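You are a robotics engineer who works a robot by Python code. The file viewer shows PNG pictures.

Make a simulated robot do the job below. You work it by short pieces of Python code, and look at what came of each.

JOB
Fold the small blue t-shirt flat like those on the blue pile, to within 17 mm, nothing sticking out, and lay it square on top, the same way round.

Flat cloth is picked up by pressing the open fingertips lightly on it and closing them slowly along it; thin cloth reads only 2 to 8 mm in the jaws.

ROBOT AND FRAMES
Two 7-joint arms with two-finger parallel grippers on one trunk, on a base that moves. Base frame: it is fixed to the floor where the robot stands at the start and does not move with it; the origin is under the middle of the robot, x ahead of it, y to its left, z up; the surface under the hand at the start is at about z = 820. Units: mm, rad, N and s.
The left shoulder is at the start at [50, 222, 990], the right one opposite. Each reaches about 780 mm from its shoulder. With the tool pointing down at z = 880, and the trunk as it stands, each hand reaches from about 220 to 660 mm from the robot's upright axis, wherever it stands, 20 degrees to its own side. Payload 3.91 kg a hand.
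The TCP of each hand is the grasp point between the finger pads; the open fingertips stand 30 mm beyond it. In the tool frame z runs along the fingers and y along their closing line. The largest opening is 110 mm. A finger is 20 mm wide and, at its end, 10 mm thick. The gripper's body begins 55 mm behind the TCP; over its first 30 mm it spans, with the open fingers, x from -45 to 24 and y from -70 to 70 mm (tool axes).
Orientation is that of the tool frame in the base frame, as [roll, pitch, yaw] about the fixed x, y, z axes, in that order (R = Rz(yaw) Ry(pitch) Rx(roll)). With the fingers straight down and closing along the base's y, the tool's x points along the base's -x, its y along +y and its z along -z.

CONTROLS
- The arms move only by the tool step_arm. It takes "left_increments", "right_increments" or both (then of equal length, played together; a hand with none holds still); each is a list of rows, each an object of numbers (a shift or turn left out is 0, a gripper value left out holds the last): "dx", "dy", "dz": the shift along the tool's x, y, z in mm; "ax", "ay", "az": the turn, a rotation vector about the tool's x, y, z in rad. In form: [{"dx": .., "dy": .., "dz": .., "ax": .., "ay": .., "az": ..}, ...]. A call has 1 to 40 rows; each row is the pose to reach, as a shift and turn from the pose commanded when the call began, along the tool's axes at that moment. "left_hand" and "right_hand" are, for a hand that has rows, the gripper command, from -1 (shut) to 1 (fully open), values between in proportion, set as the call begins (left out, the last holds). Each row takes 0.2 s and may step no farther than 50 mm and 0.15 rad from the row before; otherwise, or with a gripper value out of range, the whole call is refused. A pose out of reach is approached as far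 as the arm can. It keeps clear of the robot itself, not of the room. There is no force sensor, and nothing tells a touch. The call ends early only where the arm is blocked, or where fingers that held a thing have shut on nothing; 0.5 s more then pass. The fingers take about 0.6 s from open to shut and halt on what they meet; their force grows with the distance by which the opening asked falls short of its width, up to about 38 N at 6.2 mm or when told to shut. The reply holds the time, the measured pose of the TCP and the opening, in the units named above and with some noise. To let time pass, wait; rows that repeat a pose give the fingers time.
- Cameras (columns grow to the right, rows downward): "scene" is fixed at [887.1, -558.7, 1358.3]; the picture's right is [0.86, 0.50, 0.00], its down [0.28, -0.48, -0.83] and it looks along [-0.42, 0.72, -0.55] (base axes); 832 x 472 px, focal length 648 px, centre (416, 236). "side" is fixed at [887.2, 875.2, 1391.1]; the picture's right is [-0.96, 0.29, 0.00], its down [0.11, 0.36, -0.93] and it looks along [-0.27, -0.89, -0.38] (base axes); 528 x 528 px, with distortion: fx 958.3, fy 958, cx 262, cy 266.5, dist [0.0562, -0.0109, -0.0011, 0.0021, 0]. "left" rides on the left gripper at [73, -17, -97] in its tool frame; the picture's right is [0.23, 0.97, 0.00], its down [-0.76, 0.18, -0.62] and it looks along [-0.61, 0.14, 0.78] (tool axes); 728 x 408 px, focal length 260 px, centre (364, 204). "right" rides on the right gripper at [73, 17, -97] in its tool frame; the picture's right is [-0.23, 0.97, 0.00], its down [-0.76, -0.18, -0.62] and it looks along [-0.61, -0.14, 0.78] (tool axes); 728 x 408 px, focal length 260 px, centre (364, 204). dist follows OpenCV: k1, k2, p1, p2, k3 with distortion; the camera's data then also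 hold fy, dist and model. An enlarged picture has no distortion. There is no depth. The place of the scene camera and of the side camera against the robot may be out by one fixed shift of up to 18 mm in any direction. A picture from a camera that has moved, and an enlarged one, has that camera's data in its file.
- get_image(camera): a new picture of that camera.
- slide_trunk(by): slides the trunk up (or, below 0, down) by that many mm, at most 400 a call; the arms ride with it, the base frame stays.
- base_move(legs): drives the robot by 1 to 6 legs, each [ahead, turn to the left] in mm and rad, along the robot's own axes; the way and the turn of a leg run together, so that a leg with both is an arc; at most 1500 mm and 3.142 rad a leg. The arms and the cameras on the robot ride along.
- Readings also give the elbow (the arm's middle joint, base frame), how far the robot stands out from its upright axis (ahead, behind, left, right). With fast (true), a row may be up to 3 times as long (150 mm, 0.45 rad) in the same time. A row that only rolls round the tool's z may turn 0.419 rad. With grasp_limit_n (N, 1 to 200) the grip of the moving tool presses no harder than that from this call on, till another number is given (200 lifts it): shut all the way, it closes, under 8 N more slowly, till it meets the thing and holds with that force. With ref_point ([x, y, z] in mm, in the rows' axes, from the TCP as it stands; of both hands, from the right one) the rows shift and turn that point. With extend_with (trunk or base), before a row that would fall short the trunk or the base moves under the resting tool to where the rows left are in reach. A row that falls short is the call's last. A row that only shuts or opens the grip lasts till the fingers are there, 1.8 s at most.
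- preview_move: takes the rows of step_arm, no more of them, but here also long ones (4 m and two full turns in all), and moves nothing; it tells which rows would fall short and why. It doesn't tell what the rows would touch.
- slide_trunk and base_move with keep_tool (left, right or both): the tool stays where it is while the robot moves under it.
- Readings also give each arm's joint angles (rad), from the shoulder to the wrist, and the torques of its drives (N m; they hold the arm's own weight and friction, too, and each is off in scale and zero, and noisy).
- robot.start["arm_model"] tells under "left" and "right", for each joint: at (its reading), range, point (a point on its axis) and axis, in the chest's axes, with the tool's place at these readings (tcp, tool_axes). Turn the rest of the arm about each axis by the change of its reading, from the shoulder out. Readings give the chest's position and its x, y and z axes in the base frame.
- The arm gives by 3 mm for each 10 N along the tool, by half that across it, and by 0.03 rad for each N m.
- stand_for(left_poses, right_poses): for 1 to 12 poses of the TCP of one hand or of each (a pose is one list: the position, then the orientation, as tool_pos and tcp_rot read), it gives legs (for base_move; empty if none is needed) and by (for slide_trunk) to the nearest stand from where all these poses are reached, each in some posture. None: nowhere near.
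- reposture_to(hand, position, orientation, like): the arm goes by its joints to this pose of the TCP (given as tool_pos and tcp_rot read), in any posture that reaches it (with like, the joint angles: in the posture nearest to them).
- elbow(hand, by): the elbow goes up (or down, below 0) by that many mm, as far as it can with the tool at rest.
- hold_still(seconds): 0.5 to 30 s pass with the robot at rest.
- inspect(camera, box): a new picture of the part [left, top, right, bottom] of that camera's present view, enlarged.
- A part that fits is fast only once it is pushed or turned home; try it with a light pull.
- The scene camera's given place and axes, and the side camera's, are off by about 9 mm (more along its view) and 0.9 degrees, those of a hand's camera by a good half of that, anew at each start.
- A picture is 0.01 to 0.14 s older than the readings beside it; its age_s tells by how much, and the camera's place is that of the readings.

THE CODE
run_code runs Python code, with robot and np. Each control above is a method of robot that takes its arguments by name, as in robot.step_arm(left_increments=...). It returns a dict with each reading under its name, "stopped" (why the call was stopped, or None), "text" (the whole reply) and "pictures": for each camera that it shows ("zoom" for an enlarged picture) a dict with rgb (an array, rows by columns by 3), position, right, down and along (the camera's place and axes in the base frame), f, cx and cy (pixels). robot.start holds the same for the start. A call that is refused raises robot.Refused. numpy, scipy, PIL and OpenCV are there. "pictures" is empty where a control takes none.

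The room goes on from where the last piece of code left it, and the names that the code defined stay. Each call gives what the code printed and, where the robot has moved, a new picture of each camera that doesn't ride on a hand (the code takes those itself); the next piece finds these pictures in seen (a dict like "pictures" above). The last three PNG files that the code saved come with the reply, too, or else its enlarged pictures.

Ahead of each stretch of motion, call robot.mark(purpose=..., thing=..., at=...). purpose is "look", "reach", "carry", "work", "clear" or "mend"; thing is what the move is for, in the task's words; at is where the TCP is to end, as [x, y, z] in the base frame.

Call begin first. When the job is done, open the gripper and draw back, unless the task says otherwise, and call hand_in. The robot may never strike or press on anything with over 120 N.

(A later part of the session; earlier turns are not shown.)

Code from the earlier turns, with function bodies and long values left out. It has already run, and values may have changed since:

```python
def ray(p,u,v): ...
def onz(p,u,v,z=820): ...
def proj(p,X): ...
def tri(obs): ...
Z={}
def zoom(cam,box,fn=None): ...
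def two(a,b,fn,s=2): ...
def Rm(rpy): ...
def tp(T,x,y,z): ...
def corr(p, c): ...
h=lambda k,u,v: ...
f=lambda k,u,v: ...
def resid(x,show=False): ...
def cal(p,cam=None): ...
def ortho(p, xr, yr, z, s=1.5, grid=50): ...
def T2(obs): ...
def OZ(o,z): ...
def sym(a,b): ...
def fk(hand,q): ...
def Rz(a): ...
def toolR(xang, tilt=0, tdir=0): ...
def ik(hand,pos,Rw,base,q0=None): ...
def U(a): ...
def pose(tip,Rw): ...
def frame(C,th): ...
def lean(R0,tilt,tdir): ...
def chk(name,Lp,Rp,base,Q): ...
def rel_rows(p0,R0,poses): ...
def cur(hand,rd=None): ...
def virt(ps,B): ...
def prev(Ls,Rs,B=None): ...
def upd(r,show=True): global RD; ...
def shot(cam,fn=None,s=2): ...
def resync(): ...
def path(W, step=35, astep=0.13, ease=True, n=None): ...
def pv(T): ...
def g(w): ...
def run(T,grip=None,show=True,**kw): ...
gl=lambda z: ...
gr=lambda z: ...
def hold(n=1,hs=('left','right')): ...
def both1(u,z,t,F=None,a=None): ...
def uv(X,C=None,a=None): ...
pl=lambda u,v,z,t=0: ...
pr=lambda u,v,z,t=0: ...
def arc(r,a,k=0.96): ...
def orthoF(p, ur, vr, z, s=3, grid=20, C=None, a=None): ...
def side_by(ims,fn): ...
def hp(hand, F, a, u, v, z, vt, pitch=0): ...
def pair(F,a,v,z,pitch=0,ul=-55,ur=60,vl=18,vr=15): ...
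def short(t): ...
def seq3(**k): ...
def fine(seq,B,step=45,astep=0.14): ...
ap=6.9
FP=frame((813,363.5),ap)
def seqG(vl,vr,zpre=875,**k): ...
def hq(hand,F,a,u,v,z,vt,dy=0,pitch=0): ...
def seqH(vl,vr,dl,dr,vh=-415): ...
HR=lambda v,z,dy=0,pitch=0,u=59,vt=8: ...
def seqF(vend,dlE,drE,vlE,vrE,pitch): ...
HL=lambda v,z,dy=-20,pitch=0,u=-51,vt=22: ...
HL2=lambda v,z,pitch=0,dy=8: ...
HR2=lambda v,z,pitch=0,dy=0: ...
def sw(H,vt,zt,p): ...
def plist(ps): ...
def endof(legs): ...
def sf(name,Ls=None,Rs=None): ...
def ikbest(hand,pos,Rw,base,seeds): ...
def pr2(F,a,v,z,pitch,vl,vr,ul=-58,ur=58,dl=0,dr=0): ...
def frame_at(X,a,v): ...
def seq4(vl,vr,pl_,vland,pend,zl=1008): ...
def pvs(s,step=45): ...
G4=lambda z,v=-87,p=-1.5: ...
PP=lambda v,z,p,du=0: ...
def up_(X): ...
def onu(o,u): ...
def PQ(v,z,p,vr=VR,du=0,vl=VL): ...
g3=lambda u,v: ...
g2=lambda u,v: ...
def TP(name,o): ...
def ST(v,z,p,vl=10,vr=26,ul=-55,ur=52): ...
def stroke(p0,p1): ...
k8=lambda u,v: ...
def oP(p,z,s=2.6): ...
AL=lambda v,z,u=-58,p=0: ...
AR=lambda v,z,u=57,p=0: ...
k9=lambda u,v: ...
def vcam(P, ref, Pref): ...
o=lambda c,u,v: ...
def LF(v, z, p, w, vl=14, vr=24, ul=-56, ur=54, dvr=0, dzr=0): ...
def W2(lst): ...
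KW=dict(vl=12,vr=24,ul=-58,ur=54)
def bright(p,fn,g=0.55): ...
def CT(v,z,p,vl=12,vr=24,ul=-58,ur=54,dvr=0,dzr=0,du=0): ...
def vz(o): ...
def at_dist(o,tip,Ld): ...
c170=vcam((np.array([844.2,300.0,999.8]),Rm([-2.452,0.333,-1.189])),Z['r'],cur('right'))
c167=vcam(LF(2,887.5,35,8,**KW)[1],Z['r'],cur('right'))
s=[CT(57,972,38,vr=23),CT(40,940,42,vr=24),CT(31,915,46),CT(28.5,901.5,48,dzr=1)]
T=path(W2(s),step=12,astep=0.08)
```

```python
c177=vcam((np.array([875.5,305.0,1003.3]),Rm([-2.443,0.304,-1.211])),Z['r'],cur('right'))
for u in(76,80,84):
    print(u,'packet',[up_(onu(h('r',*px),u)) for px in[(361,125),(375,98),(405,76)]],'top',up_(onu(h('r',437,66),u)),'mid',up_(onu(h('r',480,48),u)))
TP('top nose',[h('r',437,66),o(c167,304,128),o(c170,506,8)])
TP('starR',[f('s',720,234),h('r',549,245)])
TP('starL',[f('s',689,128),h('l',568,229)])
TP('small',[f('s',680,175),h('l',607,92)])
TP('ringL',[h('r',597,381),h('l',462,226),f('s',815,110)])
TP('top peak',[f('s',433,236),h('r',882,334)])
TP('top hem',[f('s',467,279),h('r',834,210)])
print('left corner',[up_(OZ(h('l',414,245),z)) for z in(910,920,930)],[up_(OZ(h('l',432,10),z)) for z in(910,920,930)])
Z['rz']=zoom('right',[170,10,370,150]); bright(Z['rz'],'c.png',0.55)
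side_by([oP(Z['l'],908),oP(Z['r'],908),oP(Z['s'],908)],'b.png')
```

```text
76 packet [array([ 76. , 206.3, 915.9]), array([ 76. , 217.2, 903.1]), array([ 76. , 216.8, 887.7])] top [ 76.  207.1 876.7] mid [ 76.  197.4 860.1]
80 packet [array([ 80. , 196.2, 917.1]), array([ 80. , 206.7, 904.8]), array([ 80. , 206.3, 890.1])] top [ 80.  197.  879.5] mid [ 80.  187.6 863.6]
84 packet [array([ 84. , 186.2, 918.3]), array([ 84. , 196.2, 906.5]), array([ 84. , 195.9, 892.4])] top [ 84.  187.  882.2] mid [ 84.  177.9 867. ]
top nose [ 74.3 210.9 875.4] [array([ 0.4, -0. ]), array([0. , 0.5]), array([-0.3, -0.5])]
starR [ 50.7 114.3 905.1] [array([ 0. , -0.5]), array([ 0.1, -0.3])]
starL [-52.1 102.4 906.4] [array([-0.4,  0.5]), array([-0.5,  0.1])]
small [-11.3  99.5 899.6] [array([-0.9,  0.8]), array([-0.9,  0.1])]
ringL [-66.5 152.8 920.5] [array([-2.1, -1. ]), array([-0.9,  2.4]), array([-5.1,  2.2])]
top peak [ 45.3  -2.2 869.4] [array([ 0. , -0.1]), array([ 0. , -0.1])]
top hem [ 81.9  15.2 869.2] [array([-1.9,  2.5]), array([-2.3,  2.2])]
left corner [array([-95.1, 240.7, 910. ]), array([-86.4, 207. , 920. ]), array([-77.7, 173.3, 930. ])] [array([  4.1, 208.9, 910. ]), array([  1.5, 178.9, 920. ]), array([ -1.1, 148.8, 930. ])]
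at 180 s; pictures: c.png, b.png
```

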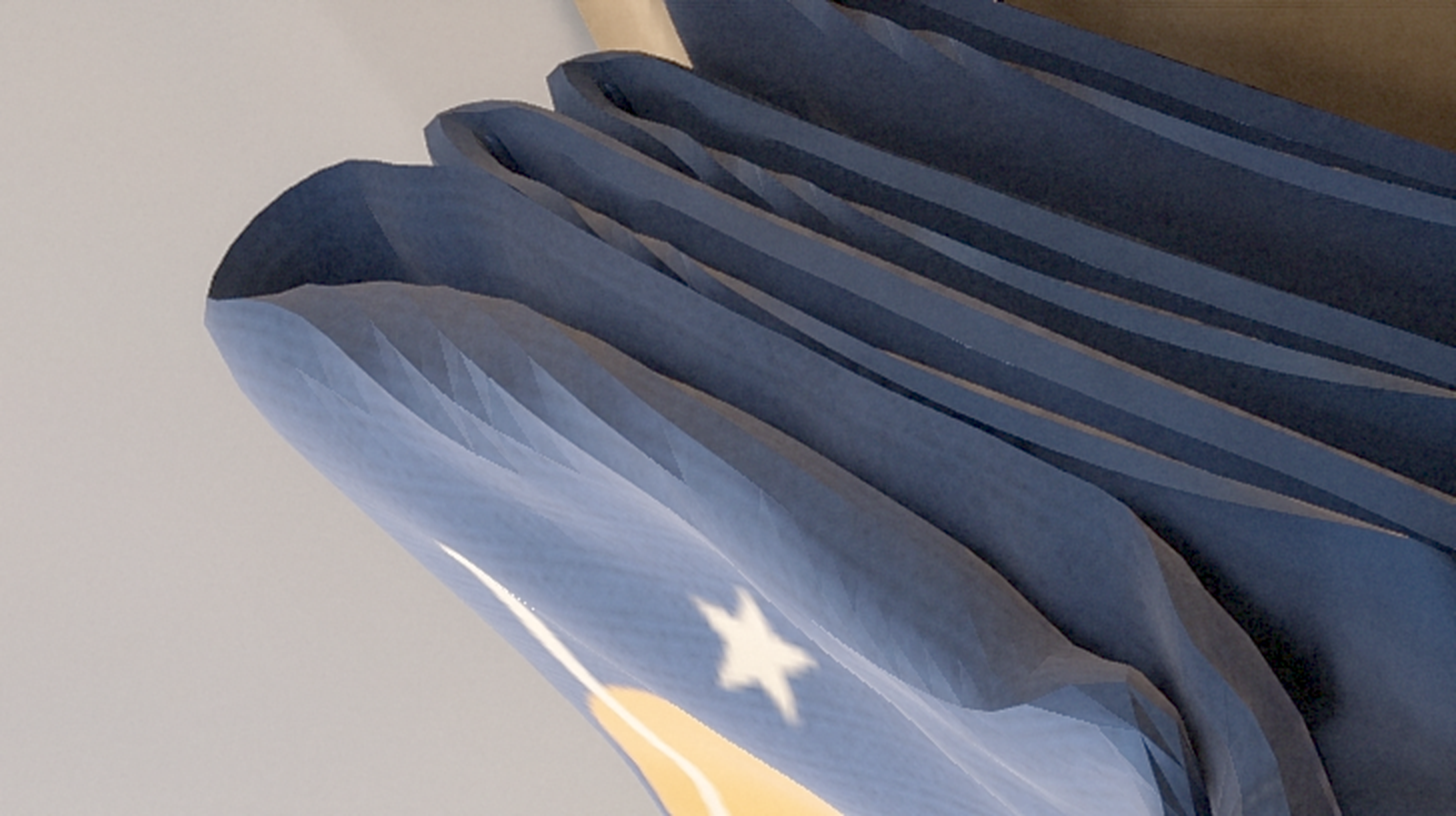

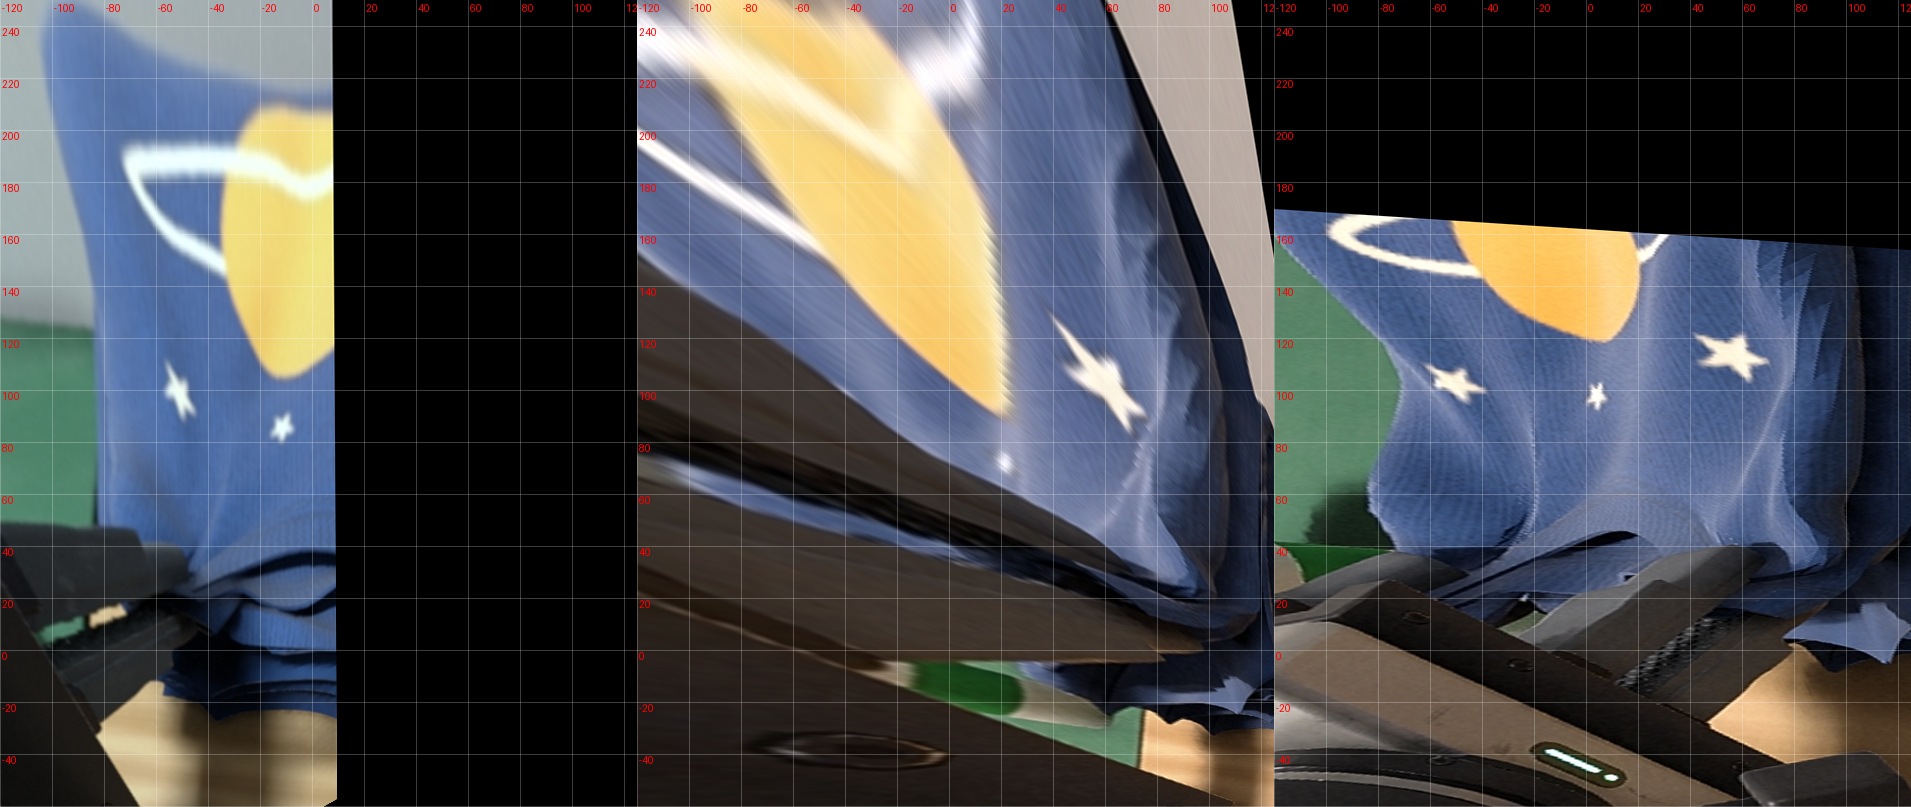

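```python
s=[CT(28,902,48,dzr=1),CT(14,902,48,dzr=1),CT(-8,902,48,dzr=1),CT(-30,915,46),CT(-45,950,40,ul=-62,ur=61)]
T=path(W2(s[1:]),step=10,astep=0.08)
T={'left':[s[0][0]]*2+T['left'],'right':[s[0][1]]*2+T['right']}
print(len(T['left']),short(pv(T)))
robot.mark(purpose='clear',thing='small blue t-shirt: let go on the pile',at=[float(x) for x in s[-1][0][0]])
r=run(T,grip={'left':18,'right':18})
Z['s']=zoom('scene',[675,150,832,310],'a.png')
Z['l']=shot('left','b.png',2)
Z['r']=shot('right','c.png',2)
```

```text
14 every row is in reach
stopped None t 183.1 base [331.3, 83.4, 0.236] chest [335.5, 81.9, 1040.0]
  left [741.8, 423.3, 972.6] [-2.433, -0.157, -1.583] w 17.9 elb [379.0, 603.0, 1070.0] q [1.833, 1.223, -1.6, 2.096, -1.719, 1.066, -0.817]
  right [760.1, 283.0, 970.8] [-2.398, 0.314, -1.171] w 17.9 elb [721.0, -58.0, 976.0] q [1.325, 0.079, -1.121, 1.822, -2.44, 1.639, 2.983]
  err left [ 0.4  -0.27  0.12] [2.96 0.39 3.09] tq [7.89, -3.16, 4.49, -1.6, -0.11, -0.38, 0.11]
  err right [ 0.47 -0.31 -0.19] [-2.39 -1.67  0.43] tq [11.76, -1.33, 6.15, 1.58, -0.59, -0.28, -0.05]
at 183 s; pictures: scene, side, a.png, b.png, c.png
```

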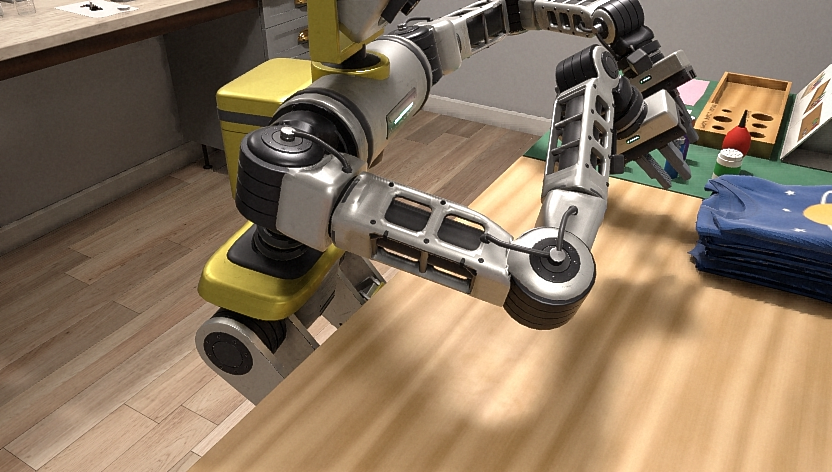

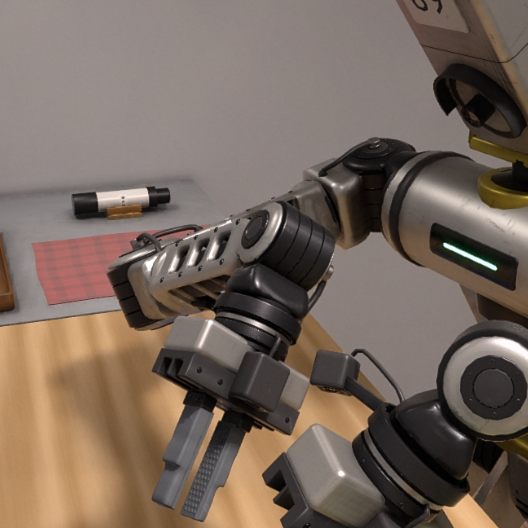

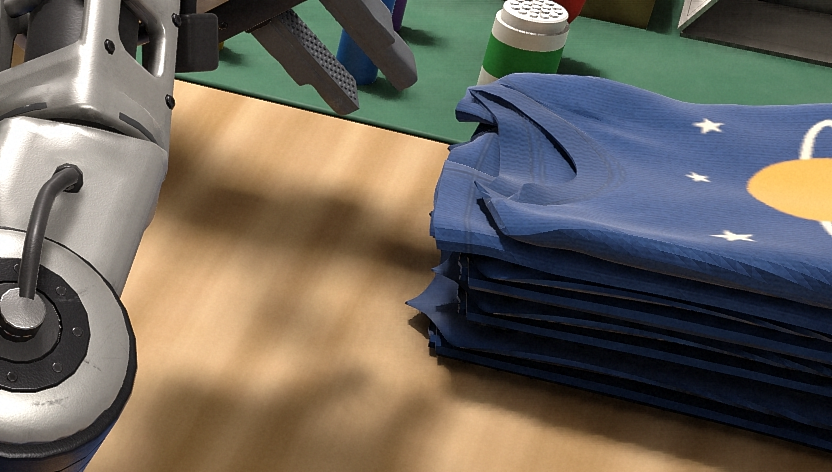

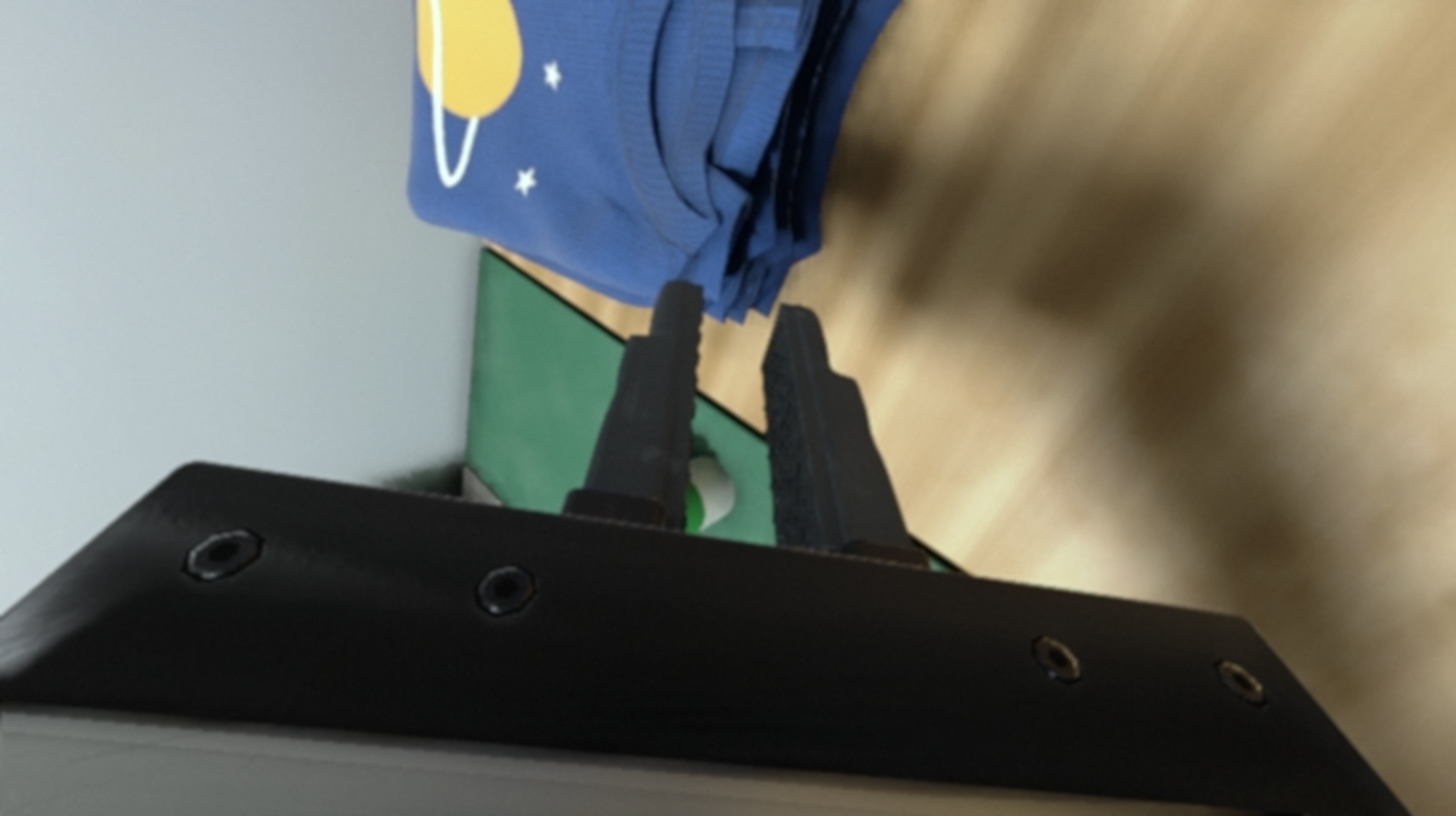

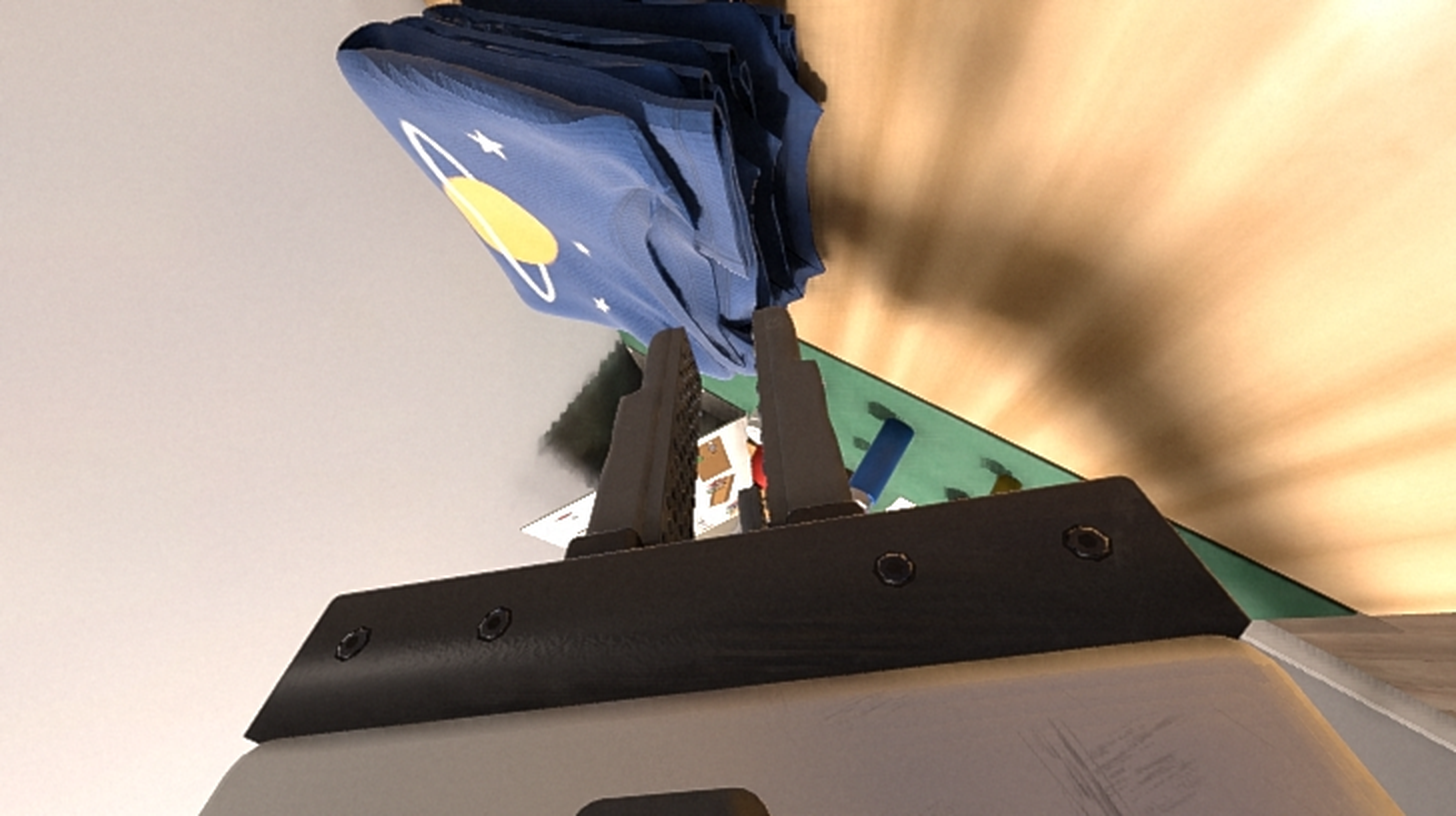

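```python
Z['s3']=zoom('scene',[680,165,790,265]); bright(Z['s3'],'a.png',0.75)
Z['l3']=zoom('left',[190,0,450,175]); bright(Z['l3'],'b.png',0.75)
Z['r3']=zoom('right',[160,0,430,195]); bright(Z['r3'],'c.png',0.75)
```

```text
at 183 s; pictures: a.png, b.png, c.png
```

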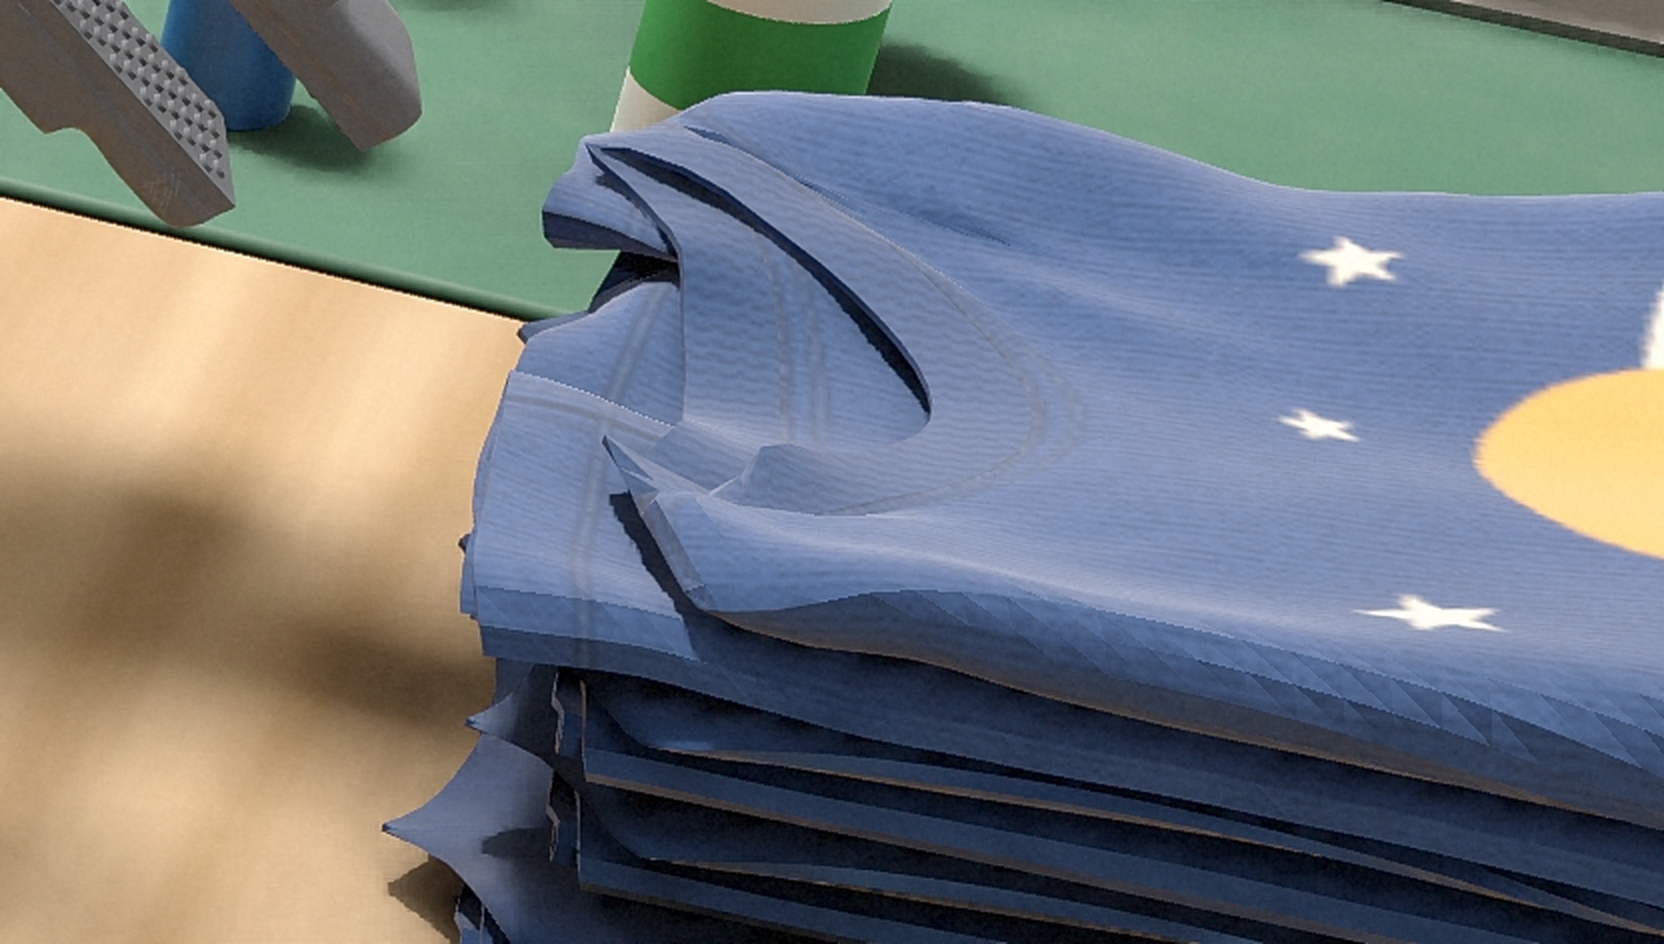

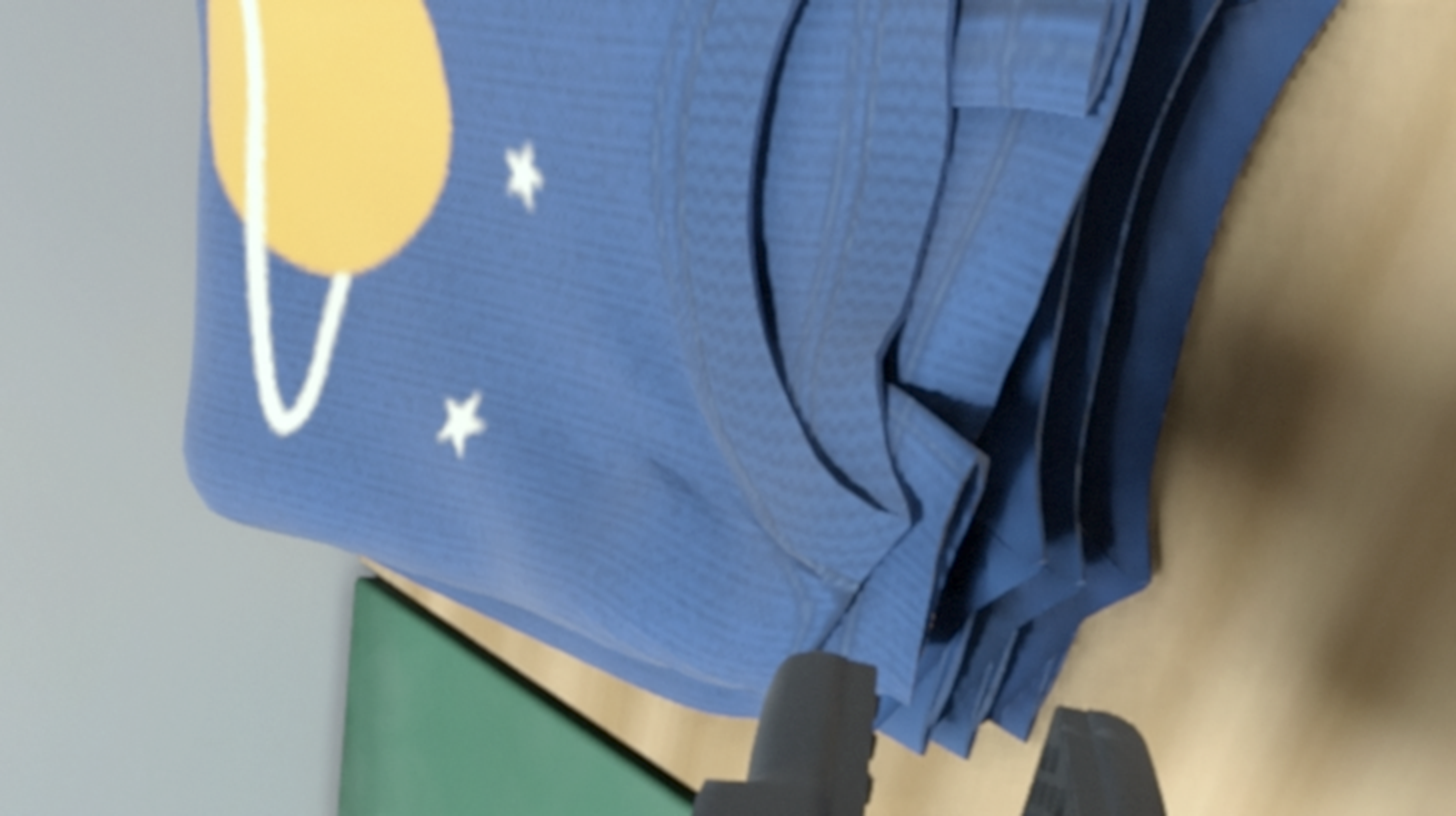

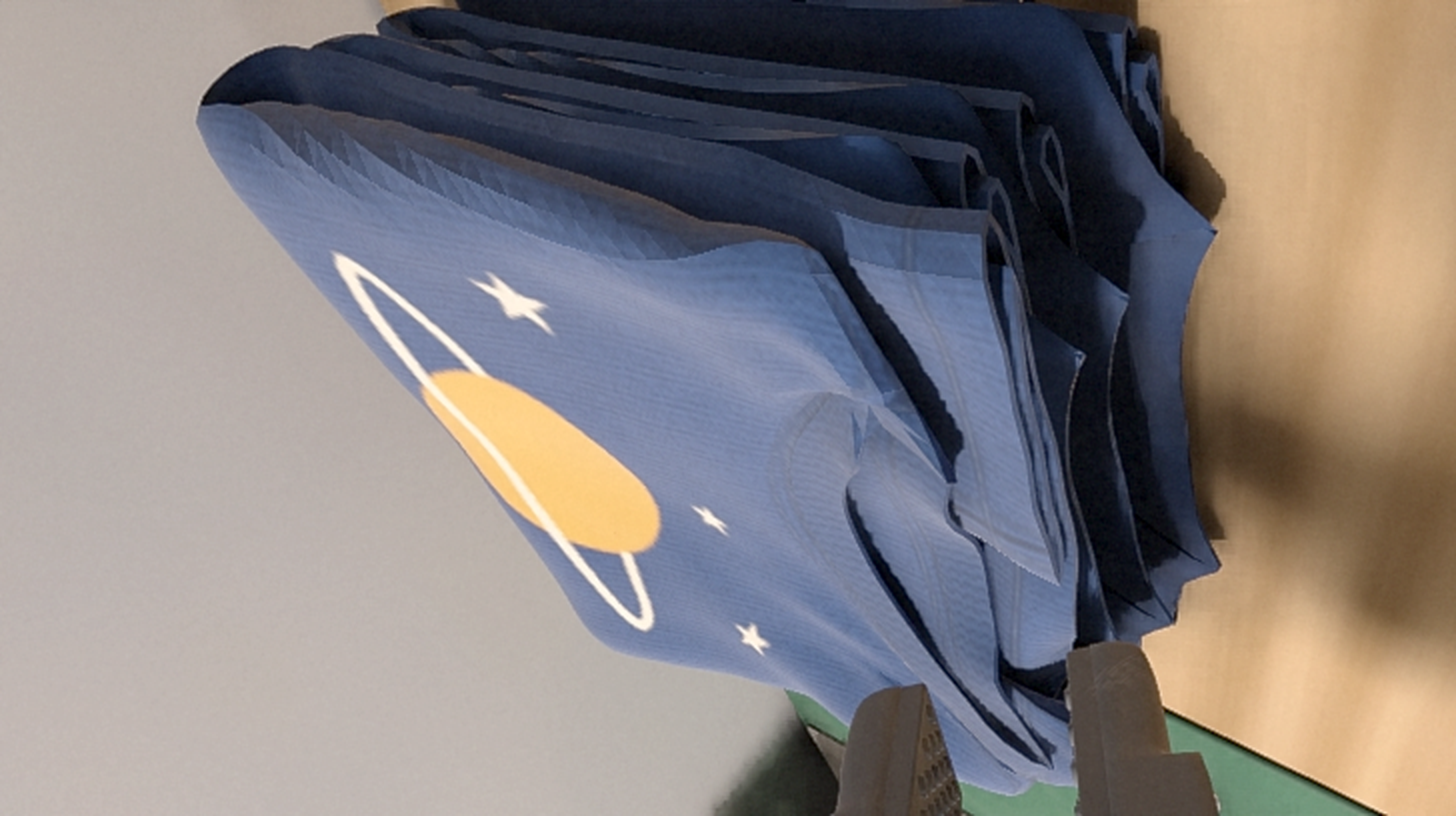

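```python
TP('hemR',[h('s3',483,655),h('r3',988,212)])
TP('shR',[h('s3',703,608),h('r3',818,250)])
TP('peakR',[h('s3',606,440),h('r3',953,485)])
TP('flap',[h('s3',511,372),h('r3',1057,582),h('l3',1090,114)])
TP('peakL',[h('s3',588,146),h('l3',911,520),h('r3',1052,766)])
TP('hemL inner',[h('s3',543,210),h('l3',985,457)])
TP('hemL corner',[h('s3',582,140),h('l3',912,703)])
TP('starR',[h('s3',1430,615),h('r3',514,303)])
TP('starL',[h('s3',1350,262),h('l3',462,423),h('r3',752,639)])
TP('small',[h('s3',1319,426),h('l3',523,176),h('r3',710,519)])
TP('ringL',[h('l3',284,435),h('r3',646,629)])
TP('neck front',[h('s3',930,405),h('l3',757,150)])
TP('top peak R',[h('s3',460,543),h('r3',1084,355)])
TP('top peak L',[h('s3',518,333),h('l3',1046,563)])
TP('top hem R',[h('s3',586,778),h('r3',975,146)])
c180=vcam((np.array([829.4,298.7,920.5]),Rm([-2.264,0.276,-1.133])),Z['r'],cur('right'))
for u in(76,80,84):
    print(u,'packet',[up_(onu(h('r3',*px),u)) for px in[(198,115),(225,72),(275,47)]],'top',up_(onu(h('r3',312,45),u)))
print('left corner',[up_(OZ(h('l3',186,465),z)) for z in(905,915,920,925)],[up_(OZ(h('l3',198,10),z)) for z in(905,915,920)])
print('left corner r',[up_(OZ(h('r3',603,643),z)) for z in(905,915,920,925)])
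print('left edge',[up_(OZ(h('l3',*px),z)) for px,z in(((220,517),915),((400,570),895),((560,650),890),((720,716),890))])
print('top shirt L corner',up_(OZ(h('l3',923,753),866)),'mid',up_(OZ(h('l3',966,757),845)),'bot',up_(OZ(h('l3',1028,741),824)))
side_by([oP(Z['l'],903),oP(Z['r'],903),oP(Z['s'],903)],'b.png')
```

```text
hemR [ 82.3  -0.7 883.2] [array([-0.3,  0.3]), array([-0.3,  0.3])]
shR [ 78.7  26.1 896.2] [array([-1. ,  1.5]), array([-0.9,  1.4])]
peakR [ 36.2   9.8 898.5] [array([ 0.1, -0.1]), array([ 0.1, -0.1])]
flap [ 10.   -5.2 893.2] [array([-2.1,  0.2]), array([-0. , -0.5]), array([-2.3,  0.3])]
peakL [-45.   -1.3 907.9] [array([-2.5,  0.1]), array([-0.7,  1.1]), array([-1.2, -0.7])]
hemL inner [-34.4  -5.5 900. ] [array([-2.3,  1. ]), array([-2.6,  0. ])]
hemL corner [-73.8  -0.4 895.9] [array([ 0.6, -0.3]), array([ 0.6, -0. ])]
starR [ 53.1 119.2 906. ] [array([-0.2,  0.5]), array([-0.2,  0.3])]
starL [-55.3 109.7 908. ] [array([-3.3, -0.2]), array([-1.1,  1.8]), array([-1.2, -1.5])]
small [-11.8 106.7 900.1] [array([-3.6,  0.4]), array([-1.3,  2. ]), array([-1.5, -1.2])]
ringL [-68.1 157.3 916.8] [array([1.1, 0.4]), array([-0.6,  0.2])]
neck front [ -0.8  53.9 895.8] [array([-2.9,  1.7]), array([-3. ,  0.1])]
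top peak R [ 53.5  -8.5 881.3] [array([-9.4, 10.2]), array([-8.6,  8.8])]
top peak L [-49.9  -3.1 870.4] [array([-0.5,  0.2]), array([-0.5, -0. ])]
top hem R [ 76.9  17.7 863.2] [array([-1.,  1.]), array([-0.9,  1. ])]
76 packet [array([ 76. , 218.4, 903.2]), array([ 76. , 227.6, 888.4]), array([ 76. , 221.1, 876.8])] top [ 76.  209.2 873.4]
80 packet [array([ 80. , 206.1, 906.9]), array([ 80. , 214.9, 892.7]), array([ 80. , 208.7, 881.4])] top [ 80.  197.3 878.2]
84 packet [array([ 84. , 193.8, 910.6]), array([ 84. , 202.3, 896.9]), array([ 84. , 196.2, 886.1])] top [ 84.  185.3 883. ]
left corner [array([-89.6, 229.2, 905. ]), array([-85.1, 206.6, 915. ]), array([-82.9, 195.3, 920. ]), array([-80.7, 184. , 925. ])] [array([  6.6, 214.6, 905. ]), array([  4.7, 192.9, 915. ]), array([  3.7, 182.1, 920. ])]
left corner r [array([-142.9,  250.6,  905. ]), array([-109.6,  213.5,  915. ]), array([-93., 195., 920.]), array([-76.4, 176.5, 925. ])]
left edge [array([-93.1, 190.9, 915. ]), array([-93.7, 149.5, 895. ]), array([-96.1,  97.1, 890. ]), array([-93.5,  47.9, 890. ])]
top shirt L corner [-91.9  15.8 866. ] mid [-96.4  19.1 845. ] bot [-94.3  17.3 824. ]
at 183 s; pictures: b.png
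```

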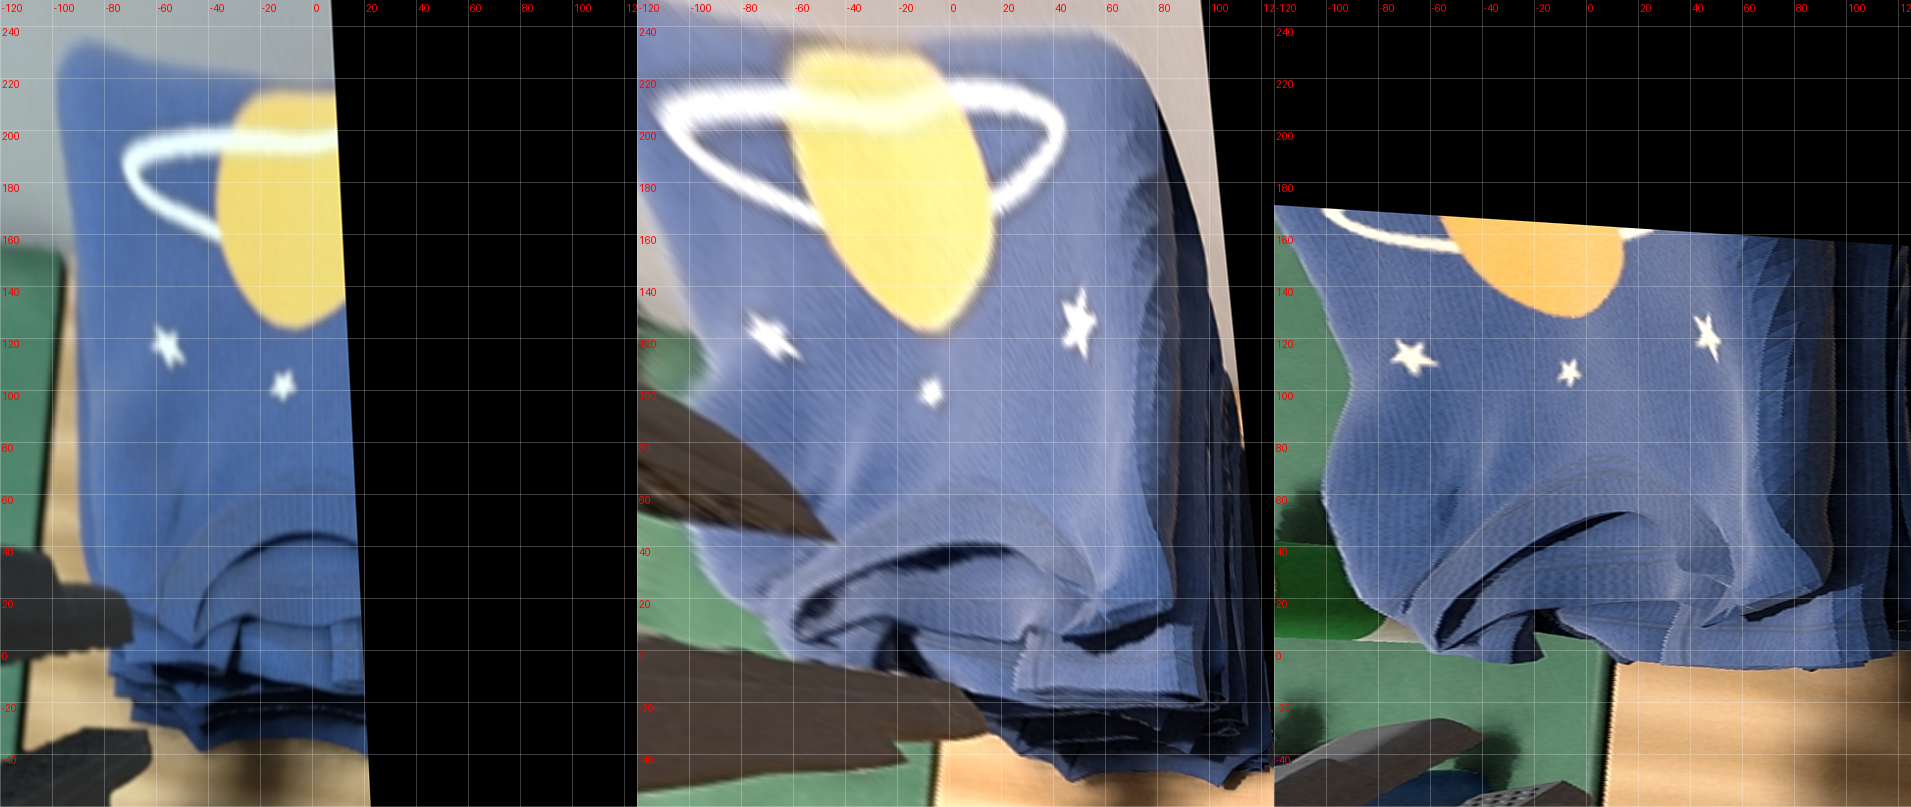

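```python
PL=lambda v,z,p,u=-72,vt=4:hq('left',FP,ap,u,v,z,vt,0,p)
for p in(25,30,36,42):
    W=[PL(60,968,38,-66,9),PL(165,962,p+2),PL(200,938,p),PL(203,907.5+(p-30)*0.28,p)]
    T=path({'left':W},step=30,astep=0.12); t=short(pv(T)); print(p,len(T['left']),t)
W=[PL(200,945,30),PL(150,1030,25,-62,6),PL(95,1075,15,-55,8)]
print(short(pv(path({'left':[PL(165,962,32),PL(203,907.5,30)]+W},step=40))))
```

```text
25 12 left : row 10, 11, 12 (row 10: the arm is stretched; short by 26.0 mm and 0.017 rad
30 12 every row is in reach
36 11 every row is in reach
42 11 every row is in reach
left : row 9 (row 9: the arm is stretched; short by 22.0 mm and 0.0 rad
at 183 s; pictures: scene, side
```

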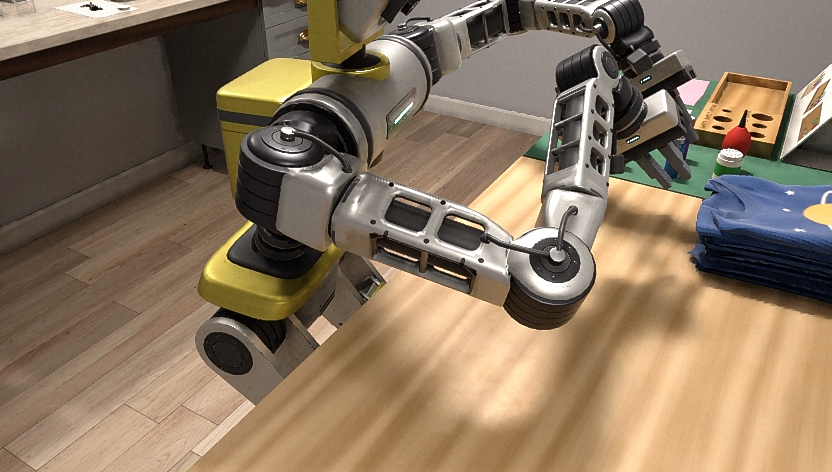

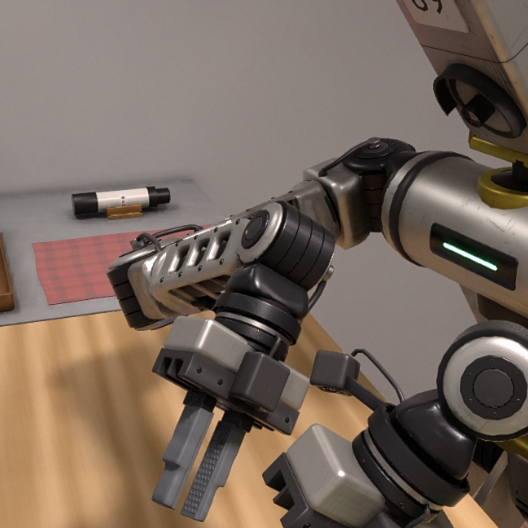

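```python
W=[PL(60,972,39,-66,9),PL(160,975,38),PL(198,958,38)]
T=path({'left':W},step=34,astep=0.12); print(len(T['left']),short(pv(T)))
robot.mark(purpose='work',thing='small blue t-shirt: pat the fold flat',at=[float(x) for x in PL(204,911.5,38)[0]])
r=run(T)
Z['l5']=shot('left','b.png',2)
Z['r5']=zoom('right',[160,0,430,195]); bright(Z['r5'],'c.png',0.75)
side_by([oP(Z['l5'],905)],'a.png')
```

```text
9 every row is in reach
stopped None t 185.4 base [331.3, 83.4, 0.236] chest [335.4, 81.9, 1040.0]
  left [982.9, 458.7, 981.8] [-2.478, -0.059, -1.496] w 17.9 elb [581.0, 467.0, 1086.0] q [1.735, 0.384, -1.574, 0.717, -1.583, 1.061, -1.367]
  right [759.8, 283.1, 971.0] [-2.398, 0.314, -1.171] w 17.9 elb [721.0, -58.0, 976.0] q [1.325, 0.077, -1.121, 1.822, -2.44, 1.639, 2.983]
  err left [0.53 0.07 0.22] [-4.05  0.51 -2.65] tq [14.96, -0.12, 2.71, -0.46, 0.1, -0.47, 0.13]
at 185 s; pictures: scene, side, b.png, c.png, a.png
```

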